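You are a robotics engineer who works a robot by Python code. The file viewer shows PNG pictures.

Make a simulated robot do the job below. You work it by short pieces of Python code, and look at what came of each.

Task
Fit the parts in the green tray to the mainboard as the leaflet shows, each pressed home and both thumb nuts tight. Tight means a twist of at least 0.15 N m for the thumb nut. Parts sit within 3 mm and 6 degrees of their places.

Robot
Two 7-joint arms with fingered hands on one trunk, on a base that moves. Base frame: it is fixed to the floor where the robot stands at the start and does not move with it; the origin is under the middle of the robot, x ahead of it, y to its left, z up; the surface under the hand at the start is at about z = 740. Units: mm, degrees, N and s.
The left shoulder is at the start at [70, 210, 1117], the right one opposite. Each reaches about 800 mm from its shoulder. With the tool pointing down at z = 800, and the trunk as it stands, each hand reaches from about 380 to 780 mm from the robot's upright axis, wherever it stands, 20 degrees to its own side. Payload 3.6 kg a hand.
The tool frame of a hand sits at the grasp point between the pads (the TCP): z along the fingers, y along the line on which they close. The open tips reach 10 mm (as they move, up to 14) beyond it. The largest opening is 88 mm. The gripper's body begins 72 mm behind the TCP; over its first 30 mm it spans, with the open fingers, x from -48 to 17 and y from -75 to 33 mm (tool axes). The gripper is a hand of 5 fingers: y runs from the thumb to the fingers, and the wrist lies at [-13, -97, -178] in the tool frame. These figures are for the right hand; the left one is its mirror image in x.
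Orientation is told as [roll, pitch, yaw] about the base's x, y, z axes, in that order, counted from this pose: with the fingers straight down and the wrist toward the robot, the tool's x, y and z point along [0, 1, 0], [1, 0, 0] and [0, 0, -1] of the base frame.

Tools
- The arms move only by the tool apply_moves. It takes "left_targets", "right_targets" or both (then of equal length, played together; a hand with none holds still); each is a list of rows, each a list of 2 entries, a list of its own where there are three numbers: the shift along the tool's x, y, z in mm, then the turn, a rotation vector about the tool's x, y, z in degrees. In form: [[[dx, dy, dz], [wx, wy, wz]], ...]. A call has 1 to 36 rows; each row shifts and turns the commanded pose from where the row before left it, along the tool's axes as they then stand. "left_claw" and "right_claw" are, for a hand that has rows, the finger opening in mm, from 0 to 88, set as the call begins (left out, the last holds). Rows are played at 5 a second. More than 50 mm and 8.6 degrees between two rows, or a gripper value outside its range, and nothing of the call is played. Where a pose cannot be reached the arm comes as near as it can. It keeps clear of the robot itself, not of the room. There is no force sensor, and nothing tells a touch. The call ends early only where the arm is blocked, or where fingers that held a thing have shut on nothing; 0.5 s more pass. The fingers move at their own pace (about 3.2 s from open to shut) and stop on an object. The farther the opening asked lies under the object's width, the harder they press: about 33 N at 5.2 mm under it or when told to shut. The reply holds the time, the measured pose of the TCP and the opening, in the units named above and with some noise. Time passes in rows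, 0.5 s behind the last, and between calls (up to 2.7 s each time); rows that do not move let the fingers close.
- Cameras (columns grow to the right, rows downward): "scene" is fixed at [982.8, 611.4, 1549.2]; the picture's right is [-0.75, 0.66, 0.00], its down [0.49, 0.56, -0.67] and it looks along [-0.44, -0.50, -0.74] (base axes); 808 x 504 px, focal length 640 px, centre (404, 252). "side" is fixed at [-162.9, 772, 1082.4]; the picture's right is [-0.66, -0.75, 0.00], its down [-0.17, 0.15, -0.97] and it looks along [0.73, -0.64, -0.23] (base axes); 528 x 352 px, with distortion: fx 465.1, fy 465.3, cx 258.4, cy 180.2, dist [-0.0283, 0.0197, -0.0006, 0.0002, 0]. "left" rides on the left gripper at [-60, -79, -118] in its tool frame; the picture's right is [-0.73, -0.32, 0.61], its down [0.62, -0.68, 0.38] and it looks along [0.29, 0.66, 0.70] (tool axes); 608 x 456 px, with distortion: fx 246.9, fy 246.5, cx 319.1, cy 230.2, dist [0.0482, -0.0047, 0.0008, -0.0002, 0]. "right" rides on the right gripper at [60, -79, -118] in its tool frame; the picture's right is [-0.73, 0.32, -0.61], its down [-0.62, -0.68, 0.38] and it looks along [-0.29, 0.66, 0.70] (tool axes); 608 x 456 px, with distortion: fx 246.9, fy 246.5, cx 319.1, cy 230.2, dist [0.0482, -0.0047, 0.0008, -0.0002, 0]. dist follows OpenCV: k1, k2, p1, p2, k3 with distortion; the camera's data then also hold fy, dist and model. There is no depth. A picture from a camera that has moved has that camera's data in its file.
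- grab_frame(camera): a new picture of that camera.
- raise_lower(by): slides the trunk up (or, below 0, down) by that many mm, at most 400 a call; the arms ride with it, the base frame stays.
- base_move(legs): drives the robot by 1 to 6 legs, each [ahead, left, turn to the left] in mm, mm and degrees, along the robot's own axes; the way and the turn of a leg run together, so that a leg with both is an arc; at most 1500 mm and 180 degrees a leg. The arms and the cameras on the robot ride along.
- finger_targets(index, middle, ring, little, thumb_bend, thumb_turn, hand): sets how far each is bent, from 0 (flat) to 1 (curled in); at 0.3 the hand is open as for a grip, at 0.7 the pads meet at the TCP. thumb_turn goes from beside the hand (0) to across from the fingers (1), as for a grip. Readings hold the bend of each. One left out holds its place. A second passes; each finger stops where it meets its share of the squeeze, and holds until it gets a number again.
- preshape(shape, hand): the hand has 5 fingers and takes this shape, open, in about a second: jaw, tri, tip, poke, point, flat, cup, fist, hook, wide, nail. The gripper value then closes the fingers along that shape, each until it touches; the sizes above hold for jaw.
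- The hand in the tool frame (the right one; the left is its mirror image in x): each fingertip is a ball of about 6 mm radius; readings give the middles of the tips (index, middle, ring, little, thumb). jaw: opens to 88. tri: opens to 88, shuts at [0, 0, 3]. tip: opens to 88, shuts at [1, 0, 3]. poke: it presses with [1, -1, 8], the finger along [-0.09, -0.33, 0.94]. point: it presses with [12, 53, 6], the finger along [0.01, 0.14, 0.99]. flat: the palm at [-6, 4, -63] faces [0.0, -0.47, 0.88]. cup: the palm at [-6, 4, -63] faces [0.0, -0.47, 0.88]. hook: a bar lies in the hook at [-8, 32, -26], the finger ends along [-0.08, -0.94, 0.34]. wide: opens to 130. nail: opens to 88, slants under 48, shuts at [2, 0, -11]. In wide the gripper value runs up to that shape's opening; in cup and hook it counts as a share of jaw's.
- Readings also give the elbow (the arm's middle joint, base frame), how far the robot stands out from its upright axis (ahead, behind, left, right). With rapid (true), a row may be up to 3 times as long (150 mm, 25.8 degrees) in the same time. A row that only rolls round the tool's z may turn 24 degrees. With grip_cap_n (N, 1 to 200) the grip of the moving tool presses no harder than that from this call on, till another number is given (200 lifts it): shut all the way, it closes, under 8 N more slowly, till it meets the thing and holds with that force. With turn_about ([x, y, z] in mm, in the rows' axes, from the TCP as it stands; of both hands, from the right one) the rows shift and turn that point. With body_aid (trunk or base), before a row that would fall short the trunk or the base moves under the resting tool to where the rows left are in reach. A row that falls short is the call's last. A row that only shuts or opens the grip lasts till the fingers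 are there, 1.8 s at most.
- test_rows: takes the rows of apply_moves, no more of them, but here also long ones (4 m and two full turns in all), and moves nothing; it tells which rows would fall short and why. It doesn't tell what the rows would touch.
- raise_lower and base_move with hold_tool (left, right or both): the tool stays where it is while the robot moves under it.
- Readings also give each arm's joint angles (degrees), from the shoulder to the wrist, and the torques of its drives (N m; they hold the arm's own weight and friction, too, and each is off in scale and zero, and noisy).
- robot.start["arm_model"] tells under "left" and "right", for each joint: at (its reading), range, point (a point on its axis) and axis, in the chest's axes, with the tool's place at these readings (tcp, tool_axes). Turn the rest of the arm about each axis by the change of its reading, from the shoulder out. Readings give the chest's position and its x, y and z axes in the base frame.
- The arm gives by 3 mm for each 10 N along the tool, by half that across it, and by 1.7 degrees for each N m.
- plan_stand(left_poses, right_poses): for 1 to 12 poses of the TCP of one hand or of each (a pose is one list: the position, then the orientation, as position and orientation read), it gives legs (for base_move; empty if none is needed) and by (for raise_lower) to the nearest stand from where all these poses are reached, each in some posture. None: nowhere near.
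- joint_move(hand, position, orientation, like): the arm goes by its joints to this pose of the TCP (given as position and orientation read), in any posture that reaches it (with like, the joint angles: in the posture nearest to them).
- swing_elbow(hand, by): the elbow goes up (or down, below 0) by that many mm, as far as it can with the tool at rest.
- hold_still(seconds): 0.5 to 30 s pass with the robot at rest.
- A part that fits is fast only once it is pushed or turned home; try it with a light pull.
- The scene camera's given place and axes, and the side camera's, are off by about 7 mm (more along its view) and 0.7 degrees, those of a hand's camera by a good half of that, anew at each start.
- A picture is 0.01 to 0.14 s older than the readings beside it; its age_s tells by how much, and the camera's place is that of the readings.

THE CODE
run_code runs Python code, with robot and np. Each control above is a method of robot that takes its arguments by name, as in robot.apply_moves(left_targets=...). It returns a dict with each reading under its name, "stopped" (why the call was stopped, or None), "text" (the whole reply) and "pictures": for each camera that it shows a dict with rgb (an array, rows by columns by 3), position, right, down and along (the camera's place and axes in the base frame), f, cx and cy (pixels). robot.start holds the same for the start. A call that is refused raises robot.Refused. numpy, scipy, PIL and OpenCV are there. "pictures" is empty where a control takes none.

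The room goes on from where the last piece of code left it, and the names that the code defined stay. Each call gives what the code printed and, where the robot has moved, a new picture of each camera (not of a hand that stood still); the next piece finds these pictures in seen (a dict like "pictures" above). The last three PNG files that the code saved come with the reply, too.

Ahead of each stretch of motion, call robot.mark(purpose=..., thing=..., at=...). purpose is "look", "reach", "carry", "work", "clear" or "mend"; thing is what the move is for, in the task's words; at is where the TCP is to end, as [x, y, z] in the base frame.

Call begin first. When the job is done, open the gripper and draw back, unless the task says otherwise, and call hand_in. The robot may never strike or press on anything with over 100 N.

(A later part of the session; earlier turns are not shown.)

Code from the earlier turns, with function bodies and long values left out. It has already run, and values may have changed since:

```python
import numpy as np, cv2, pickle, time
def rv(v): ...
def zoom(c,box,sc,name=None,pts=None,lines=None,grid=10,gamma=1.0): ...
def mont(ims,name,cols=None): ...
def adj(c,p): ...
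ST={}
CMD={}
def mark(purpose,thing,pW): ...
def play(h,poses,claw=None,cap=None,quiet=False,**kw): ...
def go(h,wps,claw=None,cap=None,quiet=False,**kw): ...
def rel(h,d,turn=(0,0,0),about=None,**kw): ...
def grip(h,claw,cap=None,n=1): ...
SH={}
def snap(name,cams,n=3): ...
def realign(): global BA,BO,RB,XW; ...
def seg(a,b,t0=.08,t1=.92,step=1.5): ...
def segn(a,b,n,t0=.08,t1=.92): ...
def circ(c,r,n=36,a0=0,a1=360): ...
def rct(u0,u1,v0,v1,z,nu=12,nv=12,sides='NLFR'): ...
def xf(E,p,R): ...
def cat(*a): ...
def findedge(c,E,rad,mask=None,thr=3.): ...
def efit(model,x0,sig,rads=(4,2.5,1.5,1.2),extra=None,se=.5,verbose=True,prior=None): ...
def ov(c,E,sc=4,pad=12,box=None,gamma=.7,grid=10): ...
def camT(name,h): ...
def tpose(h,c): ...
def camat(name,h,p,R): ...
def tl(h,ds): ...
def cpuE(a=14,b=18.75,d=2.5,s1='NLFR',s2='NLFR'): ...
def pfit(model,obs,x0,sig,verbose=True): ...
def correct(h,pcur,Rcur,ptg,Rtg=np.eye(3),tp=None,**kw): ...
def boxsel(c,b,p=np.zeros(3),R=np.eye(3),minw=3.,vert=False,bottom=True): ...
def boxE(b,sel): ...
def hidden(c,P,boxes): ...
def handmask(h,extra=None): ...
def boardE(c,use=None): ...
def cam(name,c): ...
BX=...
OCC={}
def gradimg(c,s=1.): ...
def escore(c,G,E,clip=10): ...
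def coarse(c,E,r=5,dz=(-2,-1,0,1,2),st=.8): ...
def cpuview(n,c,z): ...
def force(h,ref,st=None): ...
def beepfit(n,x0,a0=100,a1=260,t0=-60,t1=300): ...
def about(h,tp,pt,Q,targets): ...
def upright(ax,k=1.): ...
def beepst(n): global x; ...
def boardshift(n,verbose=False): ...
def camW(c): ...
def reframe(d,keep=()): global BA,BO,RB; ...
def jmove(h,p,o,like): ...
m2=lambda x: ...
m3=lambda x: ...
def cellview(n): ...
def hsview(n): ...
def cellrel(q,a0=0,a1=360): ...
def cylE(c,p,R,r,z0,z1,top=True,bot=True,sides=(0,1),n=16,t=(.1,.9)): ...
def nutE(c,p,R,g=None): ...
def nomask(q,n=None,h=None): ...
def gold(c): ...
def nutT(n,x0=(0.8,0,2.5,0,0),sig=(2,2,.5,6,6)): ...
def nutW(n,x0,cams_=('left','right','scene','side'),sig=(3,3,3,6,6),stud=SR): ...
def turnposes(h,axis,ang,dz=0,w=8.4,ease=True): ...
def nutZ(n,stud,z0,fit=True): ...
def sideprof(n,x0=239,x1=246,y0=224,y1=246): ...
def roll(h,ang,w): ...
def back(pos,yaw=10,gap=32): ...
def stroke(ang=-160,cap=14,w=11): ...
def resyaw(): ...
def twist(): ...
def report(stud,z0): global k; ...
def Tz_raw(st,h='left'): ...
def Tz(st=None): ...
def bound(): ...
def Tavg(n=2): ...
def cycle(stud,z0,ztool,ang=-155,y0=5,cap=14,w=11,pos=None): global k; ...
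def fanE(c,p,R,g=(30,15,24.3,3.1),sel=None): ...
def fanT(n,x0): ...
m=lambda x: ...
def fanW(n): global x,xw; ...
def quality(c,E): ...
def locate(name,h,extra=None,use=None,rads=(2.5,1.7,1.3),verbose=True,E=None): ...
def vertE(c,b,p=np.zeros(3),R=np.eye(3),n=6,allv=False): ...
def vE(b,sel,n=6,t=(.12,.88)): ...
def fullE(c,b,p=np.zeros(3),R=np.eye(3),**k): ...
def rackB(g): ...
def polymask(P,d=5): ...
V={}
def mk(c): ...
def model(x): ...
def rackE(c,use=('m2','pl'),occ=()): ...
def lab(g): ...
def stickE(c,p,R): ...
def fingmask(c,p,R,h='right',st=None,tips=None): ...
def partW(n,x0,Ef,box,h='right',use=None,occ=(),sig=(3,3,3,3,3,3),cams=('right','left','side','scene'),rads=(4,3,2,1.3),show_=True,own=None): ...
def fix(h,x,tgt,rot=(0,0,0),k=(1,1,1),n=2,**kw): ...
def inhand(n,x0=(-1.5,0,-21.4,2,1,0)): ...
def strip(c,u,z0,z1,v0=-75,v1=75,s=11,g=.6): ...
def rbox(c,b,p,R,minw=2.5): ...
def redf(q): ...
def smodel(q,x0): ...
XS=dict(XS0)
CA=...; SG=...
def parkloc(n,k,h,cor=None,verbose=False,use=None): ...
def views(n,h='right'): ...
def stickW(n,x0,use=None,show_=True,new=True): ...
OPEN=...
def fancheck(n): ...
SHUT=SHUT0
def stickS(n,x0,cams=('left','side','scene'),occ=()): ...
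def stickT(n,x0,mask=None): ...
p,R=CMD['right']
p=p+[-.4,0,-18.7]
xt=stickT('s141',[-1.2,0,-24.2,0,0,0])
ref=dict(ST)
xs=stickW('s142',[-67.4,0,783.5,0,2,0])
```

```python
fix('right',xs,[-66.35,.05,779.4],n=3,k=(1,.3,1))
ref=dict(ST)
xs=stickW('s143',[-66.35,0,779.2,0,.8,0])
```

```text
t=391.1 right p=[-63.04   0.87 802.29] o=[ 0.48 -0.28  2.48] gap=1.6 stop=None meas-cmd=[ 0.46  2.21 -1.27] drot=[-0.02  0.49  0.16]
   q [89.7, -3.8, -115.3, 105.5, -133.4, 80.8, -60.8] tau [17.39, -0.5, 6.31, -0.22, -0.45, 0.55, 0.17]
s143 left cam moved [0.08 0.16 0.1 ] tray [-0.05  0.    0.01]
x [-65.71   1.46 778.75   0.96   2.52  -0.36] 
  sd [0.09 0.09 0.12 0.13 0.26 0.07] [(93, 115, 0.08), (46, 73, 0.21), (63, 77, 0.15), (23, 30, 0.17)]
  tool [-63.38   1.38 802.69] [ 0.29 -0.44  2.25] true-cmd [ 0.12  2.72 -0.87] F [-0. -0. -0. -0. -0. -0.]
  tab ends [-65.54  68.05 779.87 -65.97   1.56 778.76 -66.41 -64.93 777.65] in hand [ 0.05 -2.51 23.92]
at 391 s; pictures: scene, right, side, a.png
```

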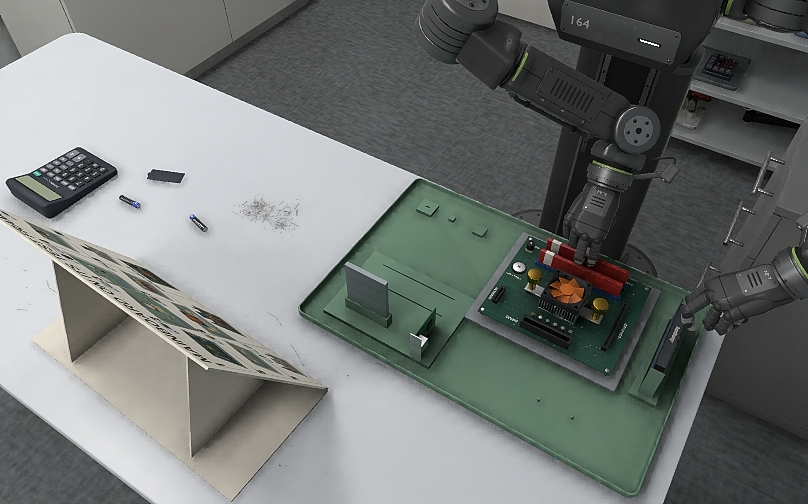

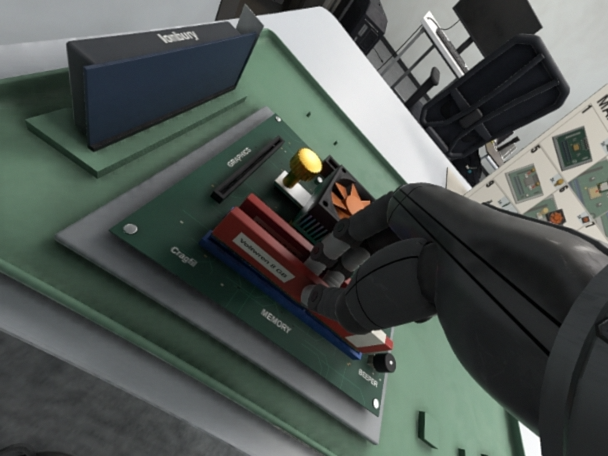

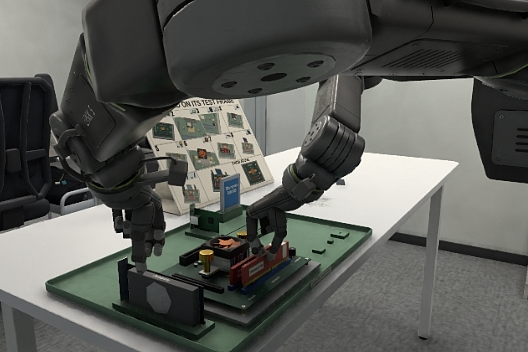

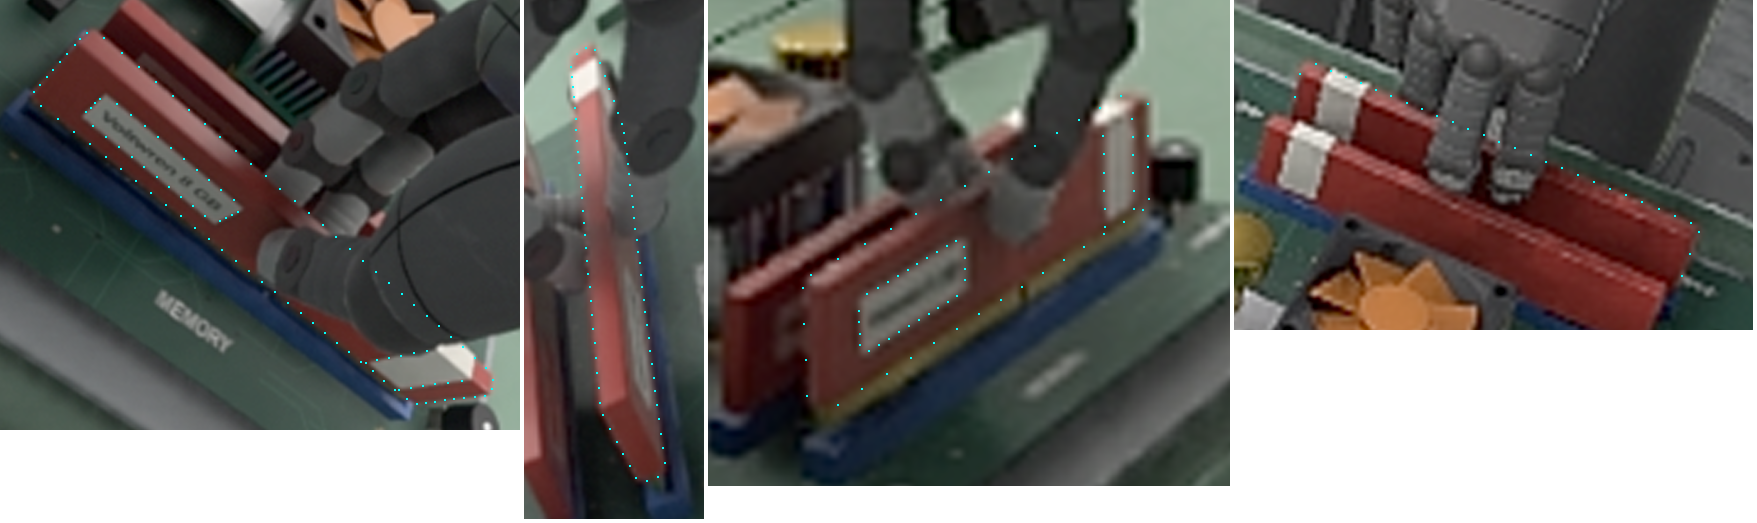

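```python
fix('right',xs,[-66.2,.05,778.3],n=2,k=(.7,.3,1))
xs=stickW('s144',[-66.2,0,778.3,0,1.8,0])
```

```text
t=391.7 right p=[-64.01  -0.51 802.88] o=[-0.17 -1.29  2.83] gap=1.1 stop=None meas-cmd=[ 0.29  1.94 -0.29] drot=[0.06 0.21 0.13]
   q [89.8, -4.2, -115.8, 105.8, -134.1, 81.4, -60.5] tau [17.7, -0.41, 5.27, 0.32, -0.15, 0.77, 0.15]
s144 left cam moved [ 0.32 -0.02  0.24] tray [ 0.   -0.02  0.  ]
x [-66.13   1.03 778.52   0.93   1.84   0.02] 
  sd [0.09 0.09 0.12 0.14 0.27 0.07] [(93, 115, 0.08), (47, 73, 0.26), (62, 77, 0.1), (23, 30, 0.23)]
  tool [-64.03   0.62 802.52] [-0.19 -1.35  2.59] true-cmd [ 0.27  3.07 -0.64] F [ 0.83  1.8   0.53 -0.02  0.04  0.03]
  tab ends [-66.33  67.62 779.6  -66.32   1.12 778.53 -66.31 -65.37 777.45] in hand [ 0.58 -2.65 23.94]
at 392 s; pictures: scene, side, a.png
```

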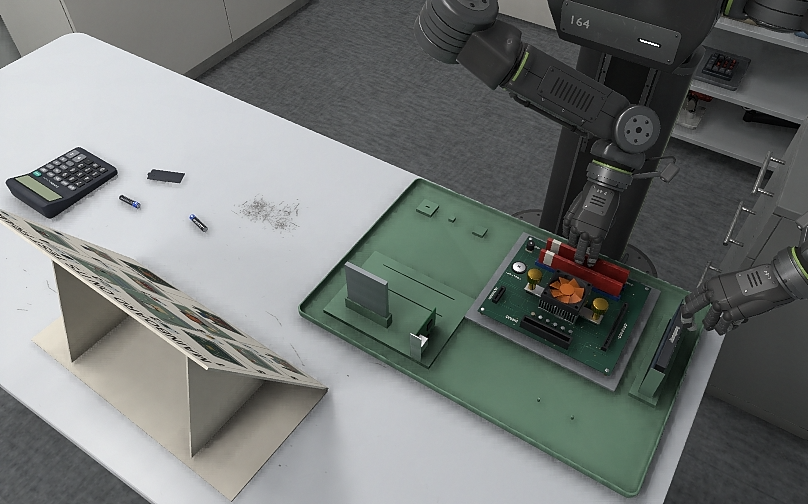

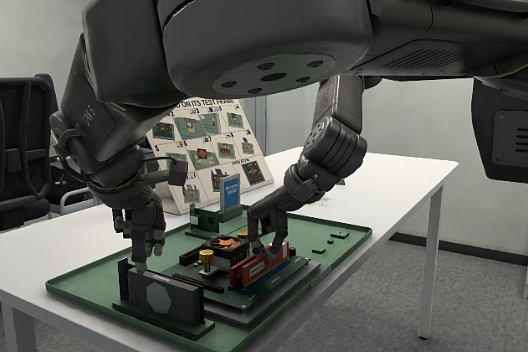

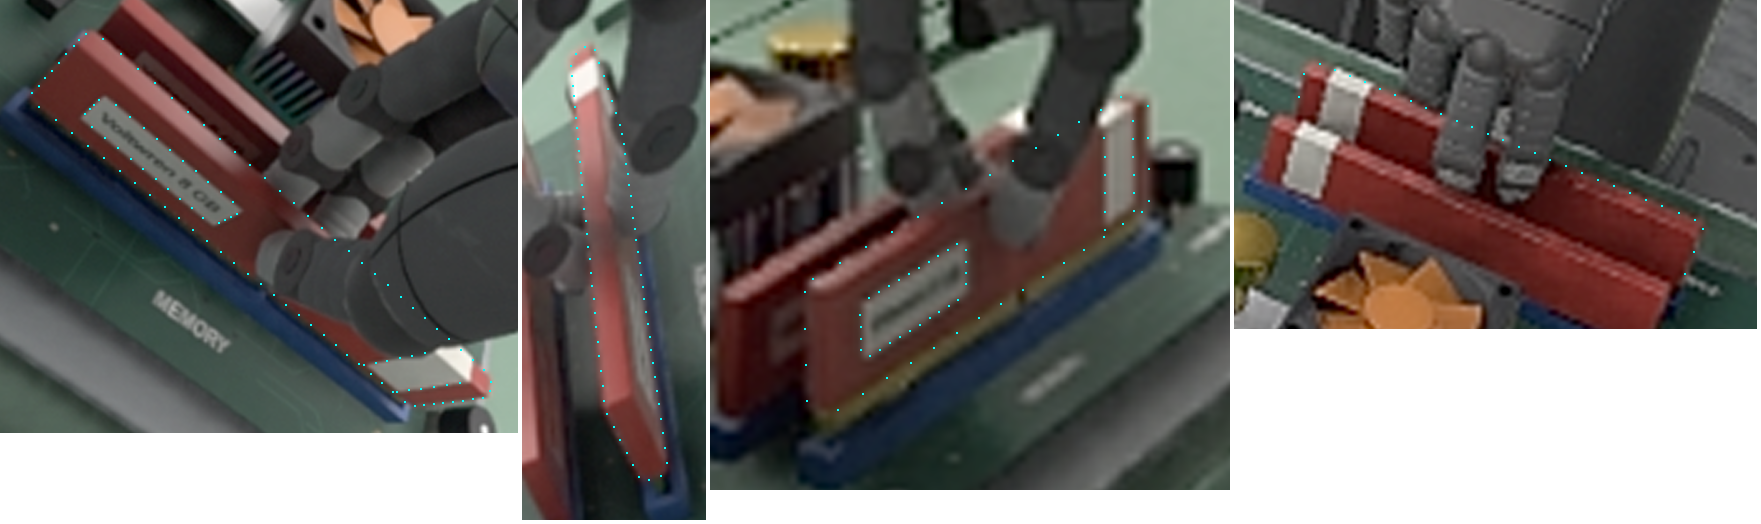

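```python
rel('right',[-.1,-1.15,0],n=1)
xs=stickW('s145',[-66.2,0,778.4,.7,1.8,0])
```

```text
t=392.0 right p=[-64.07  -0.72 802.81] o=[-0.26 -1.38  2.95] gap=1.2 stop=None meas-cmd=[ 0.33  2.88 -0.36] drot=[-0.03  0.12  0.25]
   q [89.9, -4.2, -115.9, 105.9, -134.2, 81.4, -60.5] tau [17.24, -0.37, 5.15, -0.64, -0.3, 0.76, 0.16]
s145 left cam moved [0.12 0.04 0.12] tray [0.01 0.   0.  ]
x [-66.1    0.74 778.49   1.08   1.94   0.08] 
  sd [0.09 0.09 0.12 0.13 0.27 0.07] [(94, 116, 0.08), (46, 72, 0.24), (59, 76, 0.12), (23, 30, 0.18)]
  tool [-63.92   0.37 802.4 ] [-0.32 -1.49  2.77] true-cmd [ 0.48  3.96 -0.76] F [-0.9   0.85  2.25  0.01  0.03  0.03]
  tab ends [-66.37  67.34 779.74 -66.3    0.85 778.49 -66.23 -65.63 777.24] in hand [ 0.61 -2.78 23.85]
at 392 s; pictures: scene, side, a.png
```

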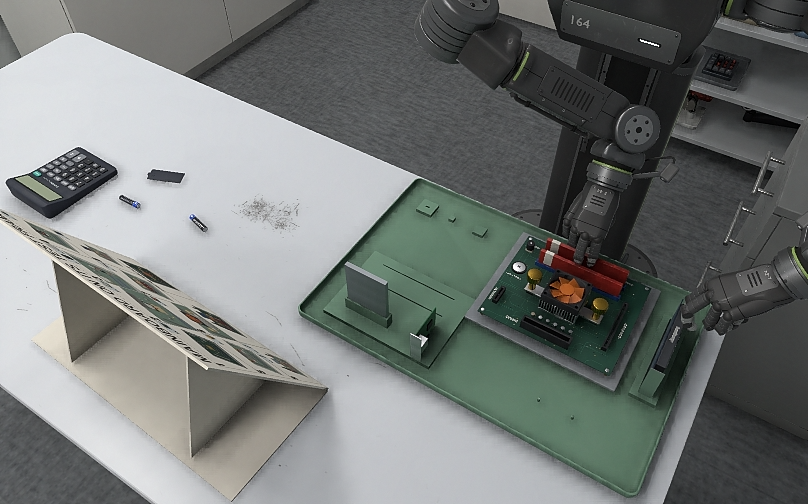

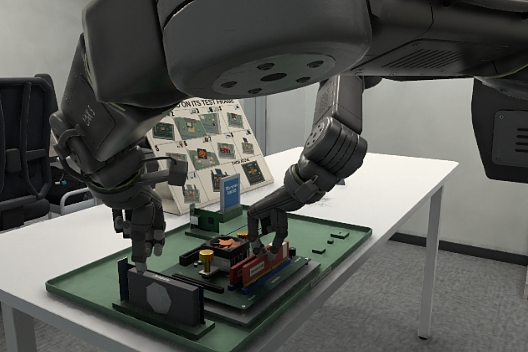

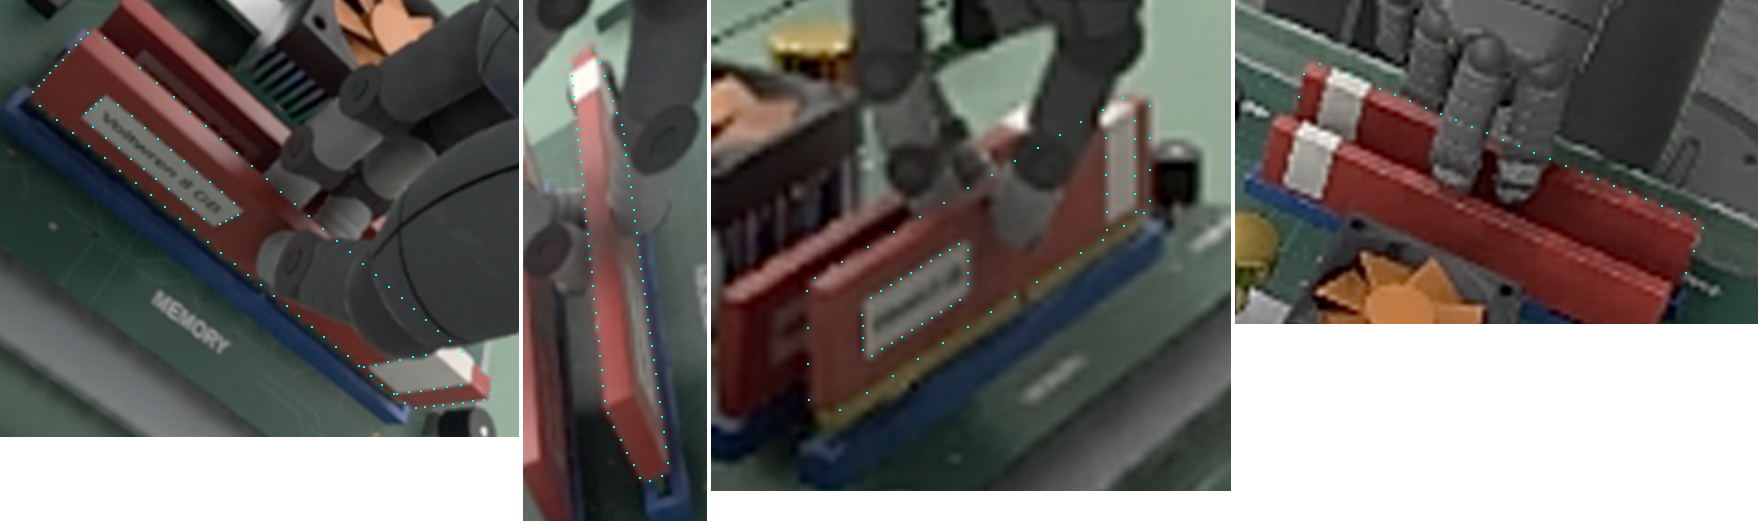

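```python
rel('right',[0,-.8,.3],n=1)
xs=stickW('s146',[-66.2,0,778.5,1,1.8,0])
```

```text
t=392.6 right p=[-64.4   -2.74 802.24] o=[-0.15 -1.27  3.03] gap=1.2 stop=None meas-cmd=[-0.    1.66 -1.23] drot=[0.07 0.23 0.33]
   q [90.0, -3.9, -115.9, 106.4, -134.3, 81.5, -60.3] tau [17.09, 0.17, 4.97, 0.01, -0.07, 0.89, 0.08]
s146 left cam moved [0.31 0.07 0.16] tray [-0.03 -0.02  0.01]
x [-66.52  -0.89 779.02   2.19   1.75   0.8 ] 
  sd [0.09 0.09 0.12 0.14 0.26 0.07] [(94, 116, 0.12), (47, 71, 0.21), (61, 76, 0.11), (23, 30, 0.27)]
  tool [-64.53  -1.76 803.2 ] [-0.23 -1.48  2.83] true-cmd [-0.13  2.64 -0.27] F [ 0.22  2.47  1.44 -0.    0.02 -0.01]
  tab ends [-67.6   65.79 781.59 -66.7   -0.66 779.03 -65.81 -67.1  776.48] in hand [ 1.07 -2.57 24.11]
at 393 s; pictures: scene, side, a.png
```

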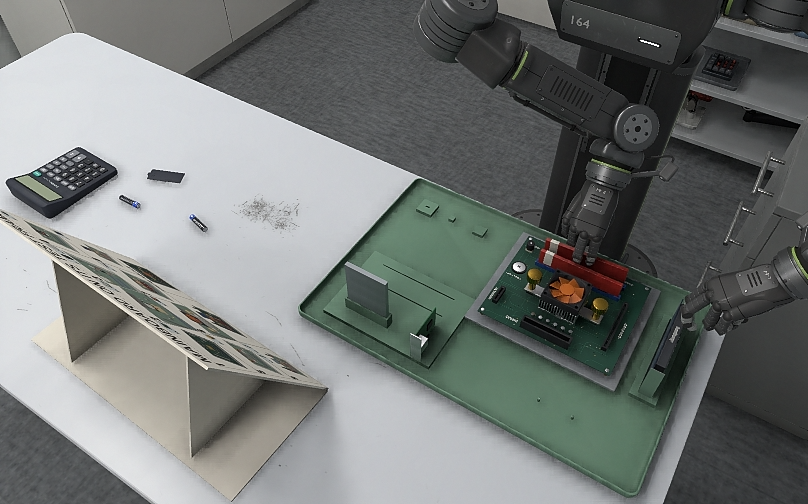

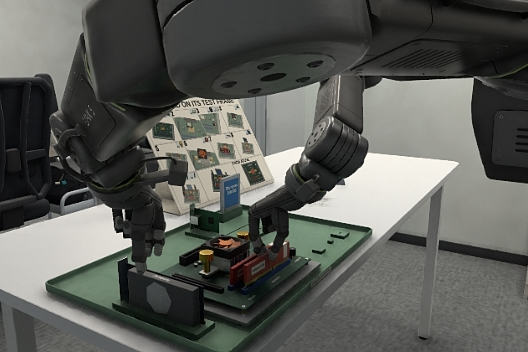

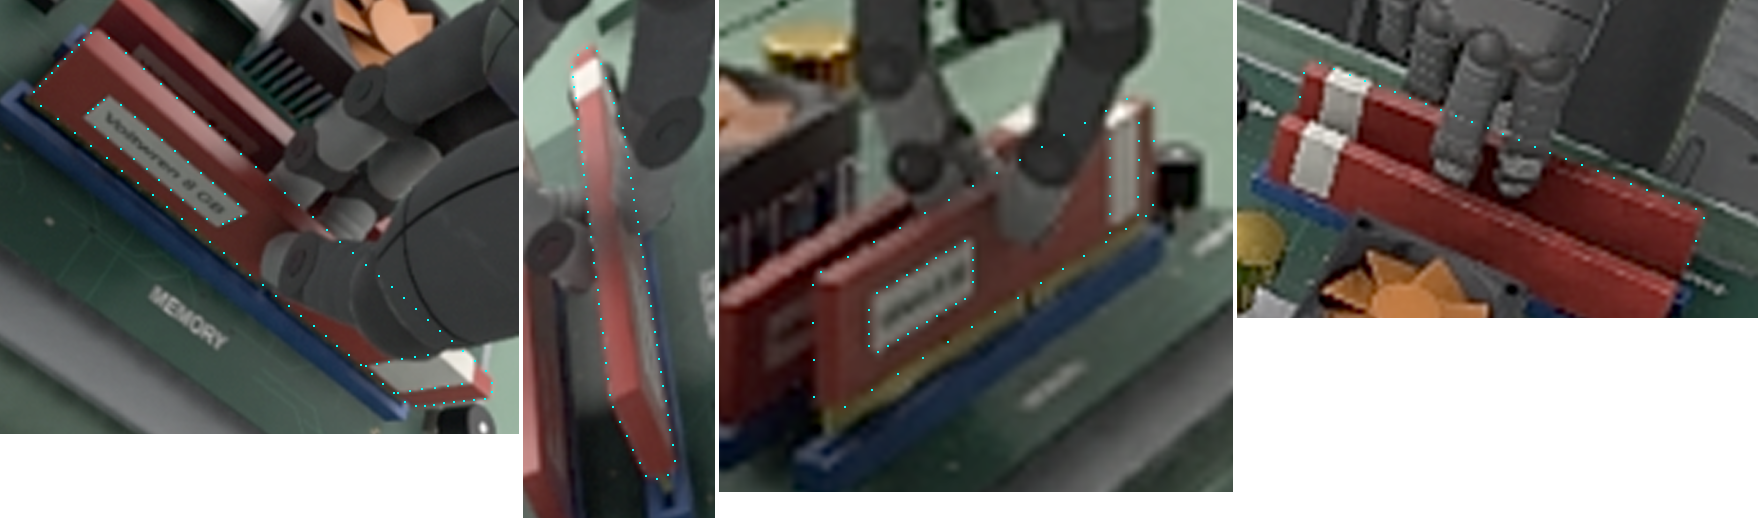

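```python
fix('right',xs,[-66.2,.05,777.6],n=2,k=(.8,0,.9))
xs=stickW('s147',[-66.2,0,777.8,.5,1.8,0])
```

```text
t=393.4 right p=[-64.37  -2.06 801.06] o=[-1.83 -1.28  2.5 ] gap=1.5 stop=None meas-cmd=[-0.25  0.68 -1.07] drot=[0.15 0.14 0.49]
   q [92.3, -6.2, -117.6, 105.1, -131.2, 80.8, -59.6] tau [16.56, -0.81, 6.55, -0.8, -0.12, 0.65, 0.12]
s147 left cam moved [0. 0. 0.] tray [-0.02 -0.01  0.01]
x [-66.13  -0.76 778.13   1.09   2.06   0.03] 
  sd [0.1  0.09 0.12 0.13 0.26 0.07] [(95, 116, 0.08), (47, 72, 0.25), (61, 76, 0.17), (23, 30, 0.18)]
  tool [-63.93  -0.86 801.99] [-1.97 -1.48  2.35] true-cmd [ 0.19  1.88 -0.15] F [ 1.03  0.83 -0.38  0.06 -0.05  0.03]
  tab ends [-66.36  65.84 779.4  -66.35  -0.65 778.14 -66.34 -67.14 776.88] in hand [ 1.   -2.81 23.77]
at 393 s; pictures: scene, side, a.png
```

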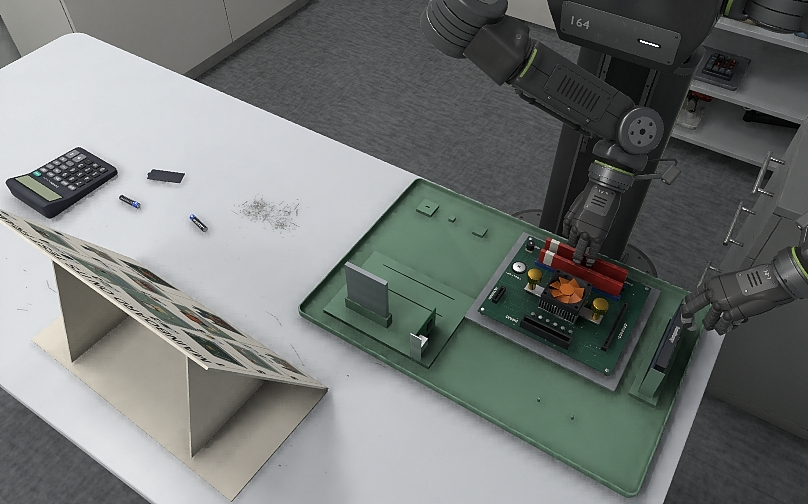

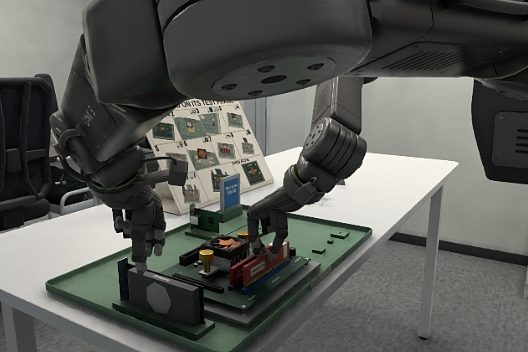

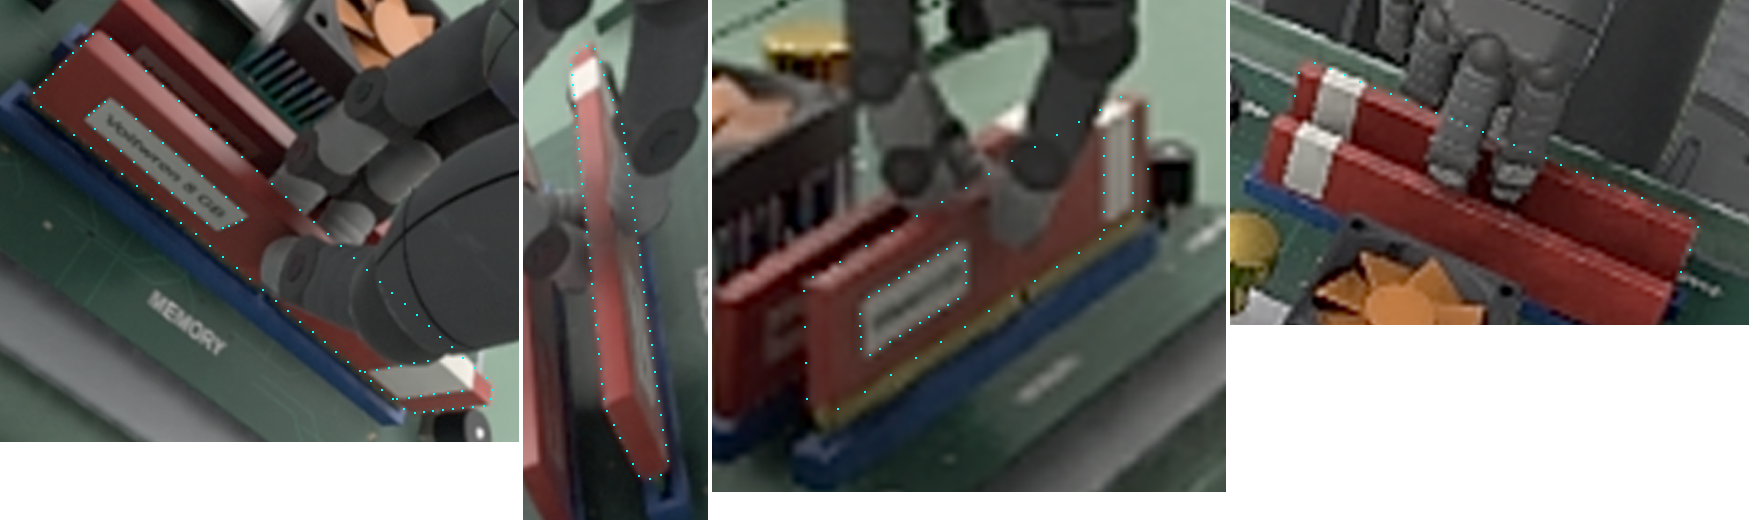

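```python
p,R=CMD['right']
mark('work','memory stick',p+[0,.7,-4.5])
play('right',[(p+[0,.7,0],R),(p+[0,.7,-1.5],R),(p+[-.1,.7,-3],R),(p+[-.2,.7,-4.5],R)])
xs=stickW('s148',[-66.3,0,776.5,.3,1,0])
```

```text
t=394.5 right p=[-64.3   -1.14 800.  ] o=[-1.9  -1.26  2.53] gap=2.9 stop=None meas-cmd=[0.03 0.9  2.36] drot=[0.08 0.17 0.51]
   q [92.0, -6.4, -117.8, 104.7, -131.4, 80.7, -59.5] tau [12.8, -0.32, 3.11, 0.14, 0.63, 0.17, 0.15]
s148 left cam moved [0. 0. 0.] tray [-0.06 -0.02  0.01]
x [-66.05  -0.81 777.4    0.18   2.08   0.01] 
  sd [0.1  0.09 0.12 0.13 0.26 0.07] [(93, 116, 0.1), (48, 72, 0.18), (62, 77, 0.14), (23, 30, 0.24)]
  tool [-64.04  -0.11 800.52] [-2.   -1.51  2.36] true-cmd [0.28 1.92 2.88] F [ 0.13  0.74 11.19 -0.03  0.01  0.07]
  tab ends [-66.28  65.71 777.61 -66.27  -0.79 777.41 -66.26 -67.29 777.2 ] in hand [ 0.19 -2.64 23.06]
at 395 s; pictures: scene, side, a.png
```

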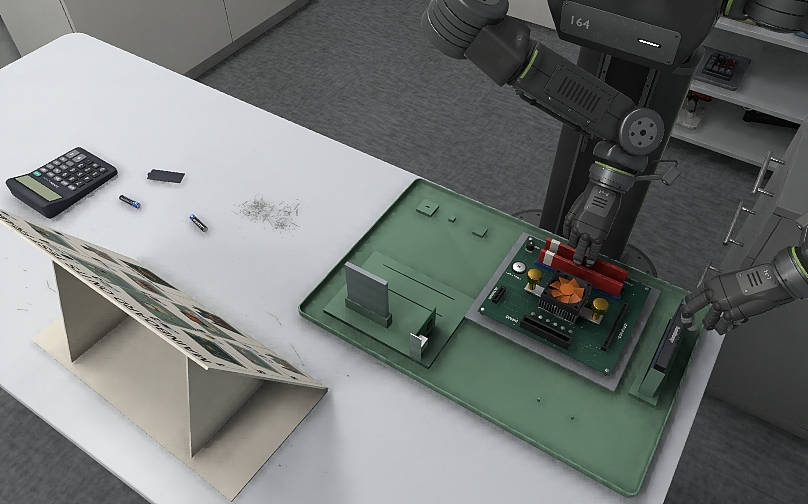

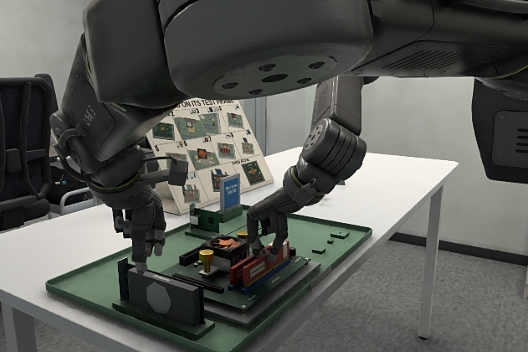

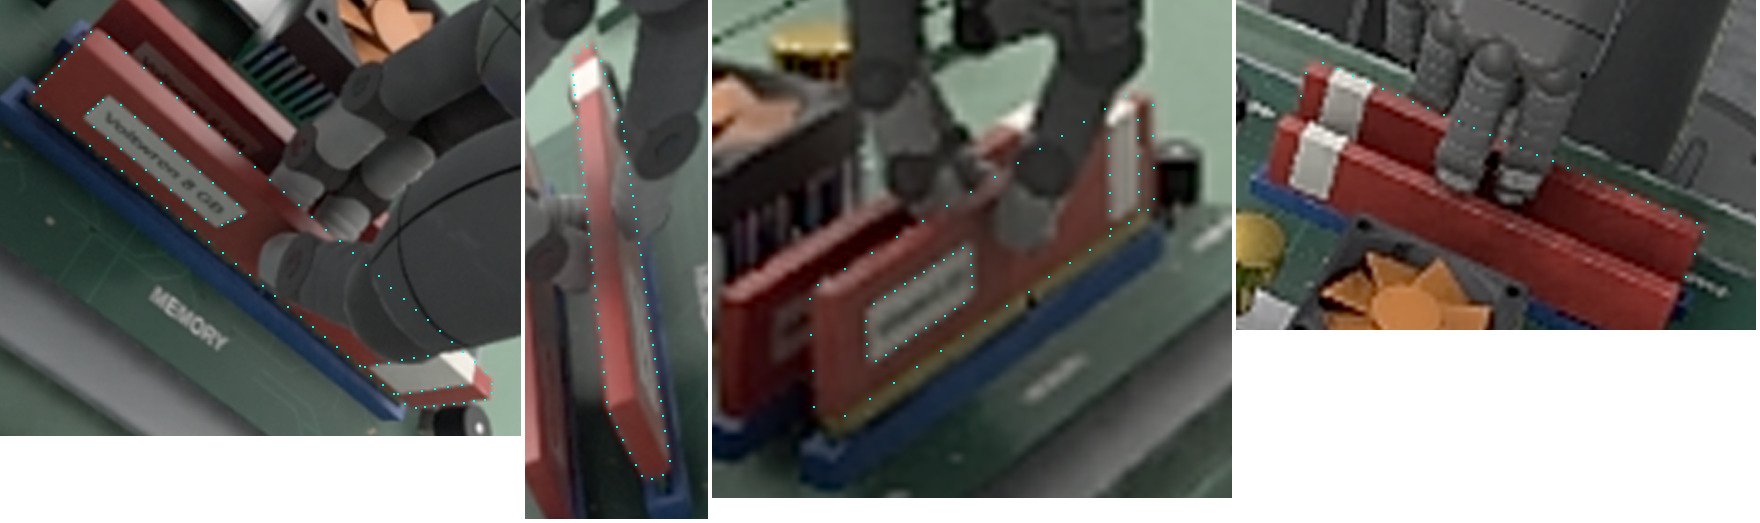

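```python
def stick1(n,x0=(-42.4,0,772.3,0,-3,0)):
    x0=np.array(x0,float); x2=XS[n]; b2=[x2[0]-3.5,x2[0]+4.5,-67,67,x2[2]-5,x2[2]+27.5]; keep=OCC.pop('m1'); OCC['m2']=b2
    M=[(adj(redf(q),np.r_[CA[3*i:3*i+3],0,0,0]),smodel(q,x0)(SG)) for i,q in enumerate(views(n))]; OCC['m1']=keep; OCC.pop('m2')
    return efit(lambda x:[(q,xf(E,x[:3],rv(x[3:]))) for q,E in M],x0,[.2,.3,.3,.3,5,.1],rads=(2.5,1.7,1.3))
for n in ['s143','s145','s147','s148']: stick1(n)
mont([zoom(SH[n]['left'],(385,65,465,135),7.5,grid=0,gamma=.6) for n in ('s142','s147','s148')]+[zoom(SH[n]['scene'],(560,230,610,275),12,grid=0,gamma=.6) for n in ('s142','s147','s148')],'a.png',3)
for n in ['s143','s145','s147','s148']: print(SH[n]['st']['right_fingertips'],SH[n]['st']['right_bend'])
```

```text
x [-42.43   0.13 772.32  -0.09  -2.33   0.02] 
  sd [0.14 0.14 0.14 0.18 0.41 0.08] [(26, 54, 0.12), (44, 68, 0.22), (22, 31, 0.18), (43, 43, 0.18)]
x [-42.41   0.16 772.26  -0.07  -2.27   0.02] 
  sd [0.14 0.14 0.15 0.19 0.41 0.08] [(26, 54, 0.12), (42, 68, 0.22), (23, 33, 0.17), (43, 43, 0.17)]
x [-42.43   0.2  772.29  -0.05  -2.16   0.03] 
  sd [0.14 0.15 0.15 0.18 0.42 0.08] [(27, 54, 0.1), (42, 68, 0.19), (22, 33, 0.15), (43, 43, 0.15)]
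x [-42.38   0.21 772.2    0.    -1.93   0.03] 
  sd [0.14 0.14 0.14 0.17 0.42 0.08] [(26, 56, 0.09), (43, 68, 0.22), (23, 33, 0.15), (41, 43, 0.13)]
[[8.0, 5.7, 3.0], [-7.8, 5.4, 3.1], [-20.2, -3.9, -54.2], [-30.9, -5.0, -58.7], [1.5, -7.3, 1.7]] [0.69, 0.7, 1.0, 1.0, 0.68, 1.0]
[[9.0, 5.7, 4.3], [-7.8, 5.4, 3.1], [-20.2, -3.9, -54.2], [-30.9, -5.0, -58.7], [1.5, -7.3, 1.7]] [0.69, 0.7, 1.0, 1.0, 0.68, 1.0]
[[7.6, 6.0, 2.7], [-7.8, 5.4, 3.1], [-20.2, -3.9, -54.2], [-30.9, -5.0, -58.7], [1.5, -7.3, 1.7]] [0.69, 0.7, 1.0, 1.0, 0.68, 1.0]
[[7.0, 5.8, 3.9], [-7.8, 5.4, 3.1], [-20.2, -3.9, -54.2], [-30.9, -5.0, -58.7], [-0.4, -8.0, 1.3]] [0.7, 0.7, 1.0, 1.0, 0.68, 1.0]
at 395 s; pictures: a.png
```

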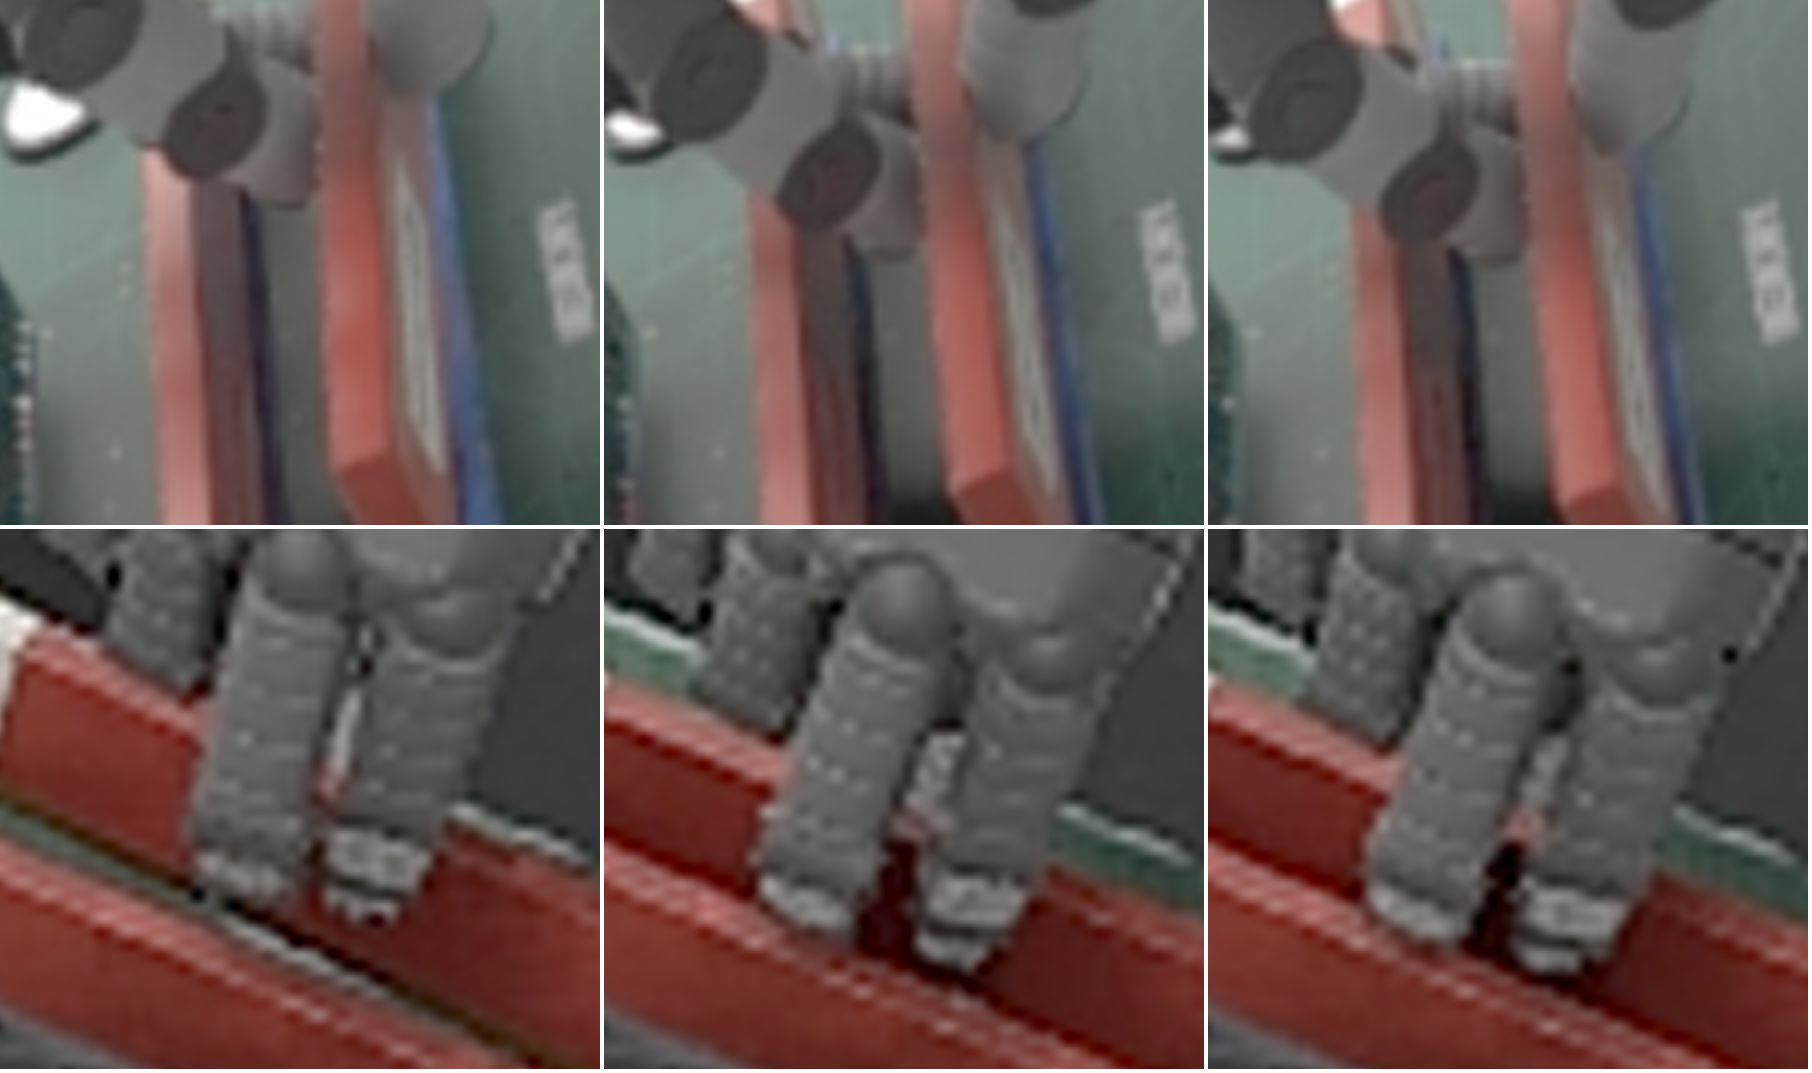

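```python
p,R=CMD['right']
play('right',[(p+[0,.3,3],R),(p+[0,.6,4.5],R)])
xs=stickW('s149',[-66.2,0,778,.5,2,0])
```

```text
t=395.2 right p=[-65.28  -0.39 800.54] o=[-1.89 -1.08  2.49] gap=2.9 stop=None meas-cmd=[-0.96  1.05 -1.6 ] drot=[0.09 0.34 0.47]
   q [92.1, -6.5, -117.6, 104.6, -131.1, 80.8, -59.7] tau [17.66, 0.02, 6.73, -0.14, -0.58, 0.31, 0.13]
s149 left cam moved [ 0.25 -0.3   0.2 ] tray [-0.07 -0.03  0.02]
x [-66.1   -0.82 777.48   0.15   2.36   0.06] 
  sd [0.1  0.09 0.12 0.14 0.27 0.07] [(93, 116, 0.09), (48, 72, 0.23), (61, 76, 0.1), (23, 30, 0.18)]
  tool [-63.88   0.18 800.92] [-2.09 -1.38  2.31] true-cmd [ 0.44  1.62 -1.22] F [-0.48 -0.89  0.09 -0.01 -0.06 -0.08]
  tab ends [-66.42  65.69 777.66 -66.35  -0.81 777.48 -66.28 -67.31 777.31] in hand [-0.06 -2.82 23.4 ]
at 395 s; pictures: scene, side, a.png
```

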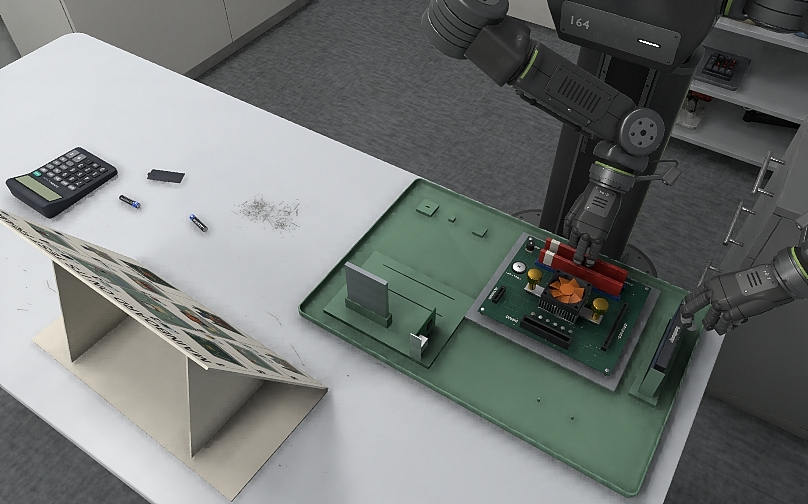

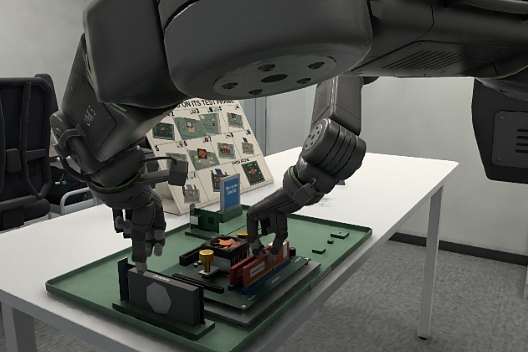

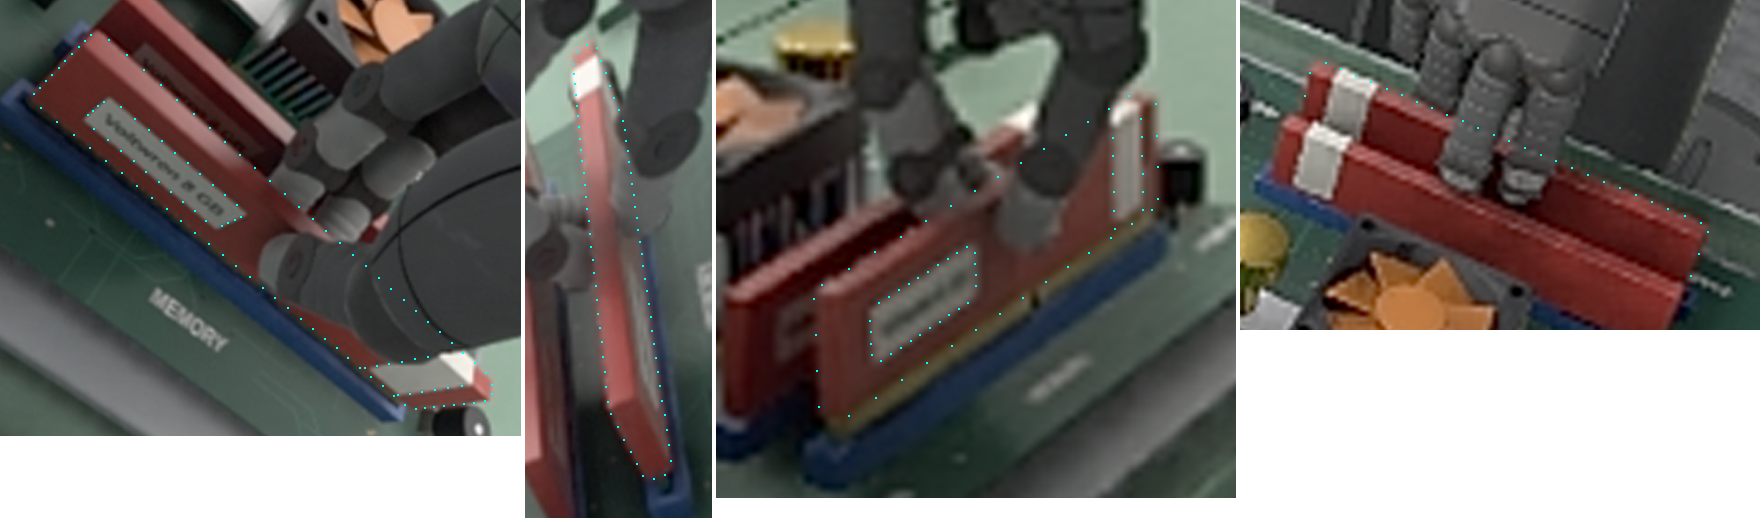

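```python
rel('right',[0,-.1,.9],n=1)
xs=stickW('s150',[-66.2,0,778.3,.5,2,0])
```

```text
t=395.6 right p=[-65.86  -0.45 800.89] o=[-1.85 -1.08  2.49] gap=2.9 stop=None meas-cmd=[-1.54  1.08 -2.15] drot=[0.13 0.35 0.48]
   q [92.1, -6.5, -117.6, 104.8, -131.1, 80.9, -59.6] tau [18.2, -0.45, 7.28, -0.08, -0.72, 0.37, 0.17]
s150 left cam moved [ 0.2  -0.12  0.04] tray [-0.04 -0.02  0.01]
x [-66.19  -0.82 777.47   0.15   1.24   0.03] 
  sd [0.09 0.09 0.12 0.13 0.26 0.07] [(93, 116, 0.1), (49, 72, 0.25), (61, 76, 0.13), (23, 30, 0.17)]
  tool [-64.39   0.13 801.21] [-2.02 -1.34  2.33] true-cmd [-0.06  1.66 -1.82] F [ 0.03 -1.1  -1.91 -0.   -0.03 -0.05]
  tab ends [-66.35  65.7  777.65 -66.32  -0.8  777.47 -66.28 -67.3  777.3 ] in hand [-0.03 -2.39 23.71]
at 396 s; pictures: scene, side, a.png
```

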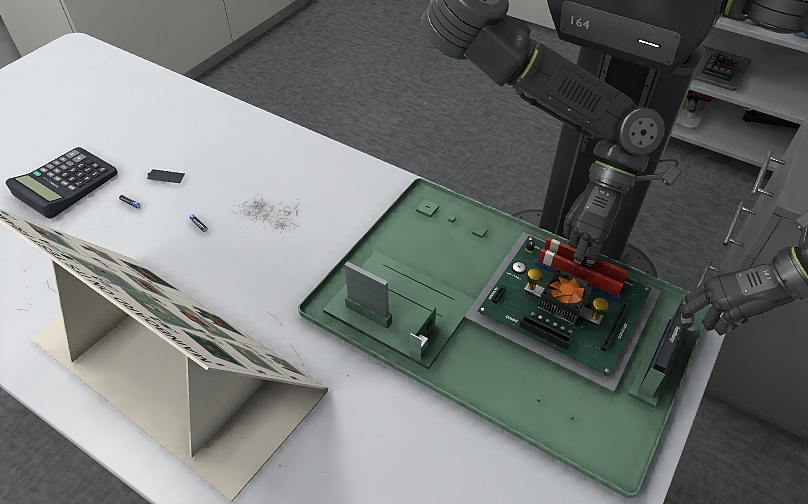

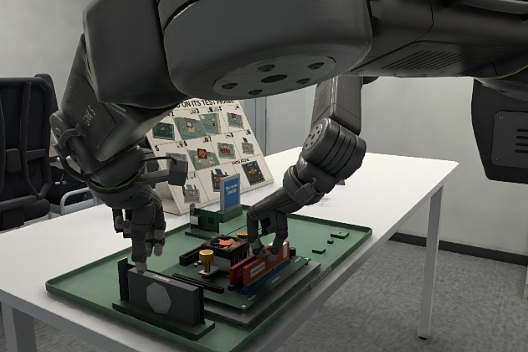

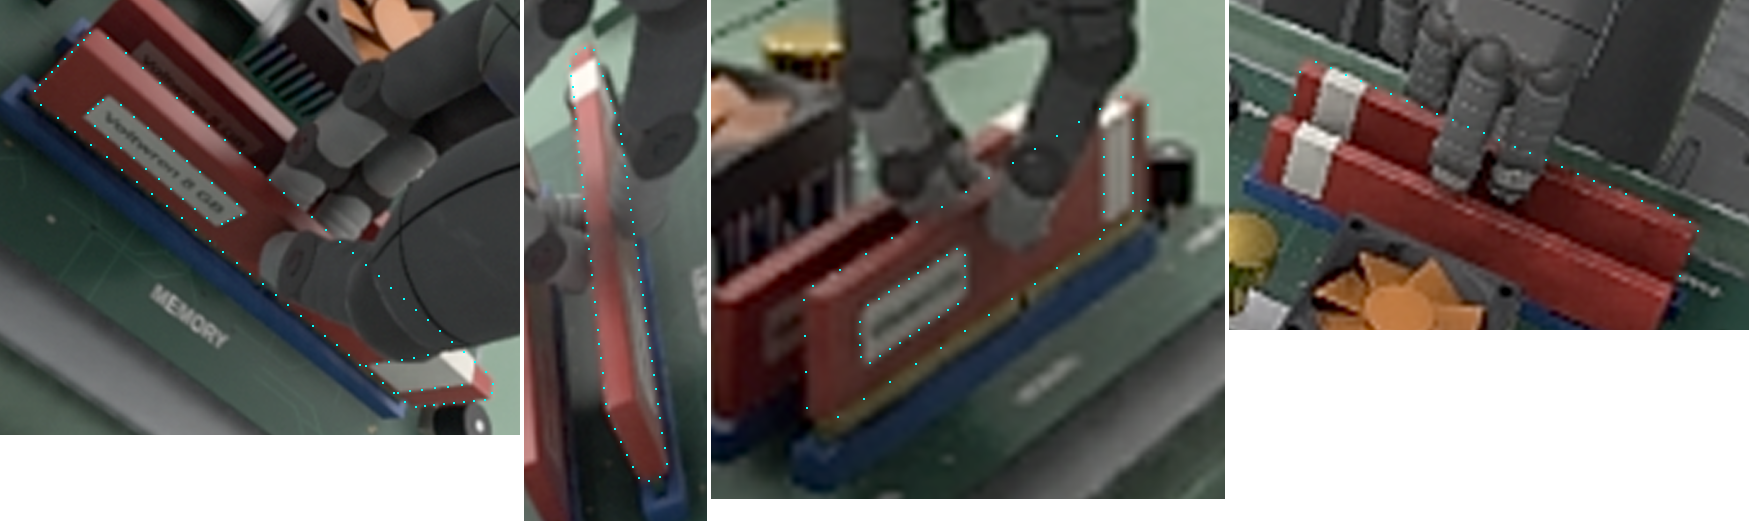

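```python
p,R=CMD['right']
play('right',[(p+[-.3,1,-1.5],R),(p+[-.5,1.3,-4],R),(p+[-.6,1.3,-6.5],R),(p+[-.6,1.3,-9],R)],claw=0,cap=20)
xs=stickW('s151',[-66.2,-.3,776.8,.2,1,0]); stick1('s151')
```

```text
t=396.7 right p=[-63.62   0.34 799.5 ] o=[-1.87 -1.63  2.42] gap=2.2 stop=None meas-cmd=[1.3  0.58 5.46] drot=[ 0.13 -0.2   0.41]
   q [91.8, -6.8, -117.9, 104.1, -131.6, 80.8, -59.5] tau [8.16, -1.57, 1.0, -0.1, 1.34, -1.12, 0.15]
   tips [[8.0, 5.0, 3.2], [-8.9, 3.8, 3.3], [-20.2, -3.9, -54.2], [-30.9, -5.0, -58.7], [-0.7, -8.5, 1.9]] bend [0.7, 0.71, 1.0, 1.0, 0.68, 1.0]
s151 left cam moved [-0.66 -0.59  0.43] tray [-0.09 -0.02  0.02]
x [-66.18  -0.71 777.06  -0.45   1.55  -0.02] 
  sd [0.1  0.1  0.13 0.14 0.26 0.07] [(95, 116, 0.1), (49, 72, 0.25), (63, 77, 0.12), (23, 30, 0.21)]
  tool [-63.83   0.87 799.91] [-2.06 -1.77  2.24] true-cmd [1.09 1.11 5.88] F [-0.57 -3.48 24.42  0.01 -0.04  0.06]
  tab ends [-66.33  65.74 776.54 -66.34  -0.75 777.06 -66.36 -67.25 777.58] in hand [-0.66 -3.11 22.81]
x [-42.41   0.21 772.21  -0.05  -1.76   0.03] 
  sd [0.14 0.12 0.15 0.18 0.41 0.08] [(28, 59, 0.09), (41, 68, 0.18), (23, 33, 0.13), (43, 43, 0.13)]
at 397 s; pictures: scene, side, a.png
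```

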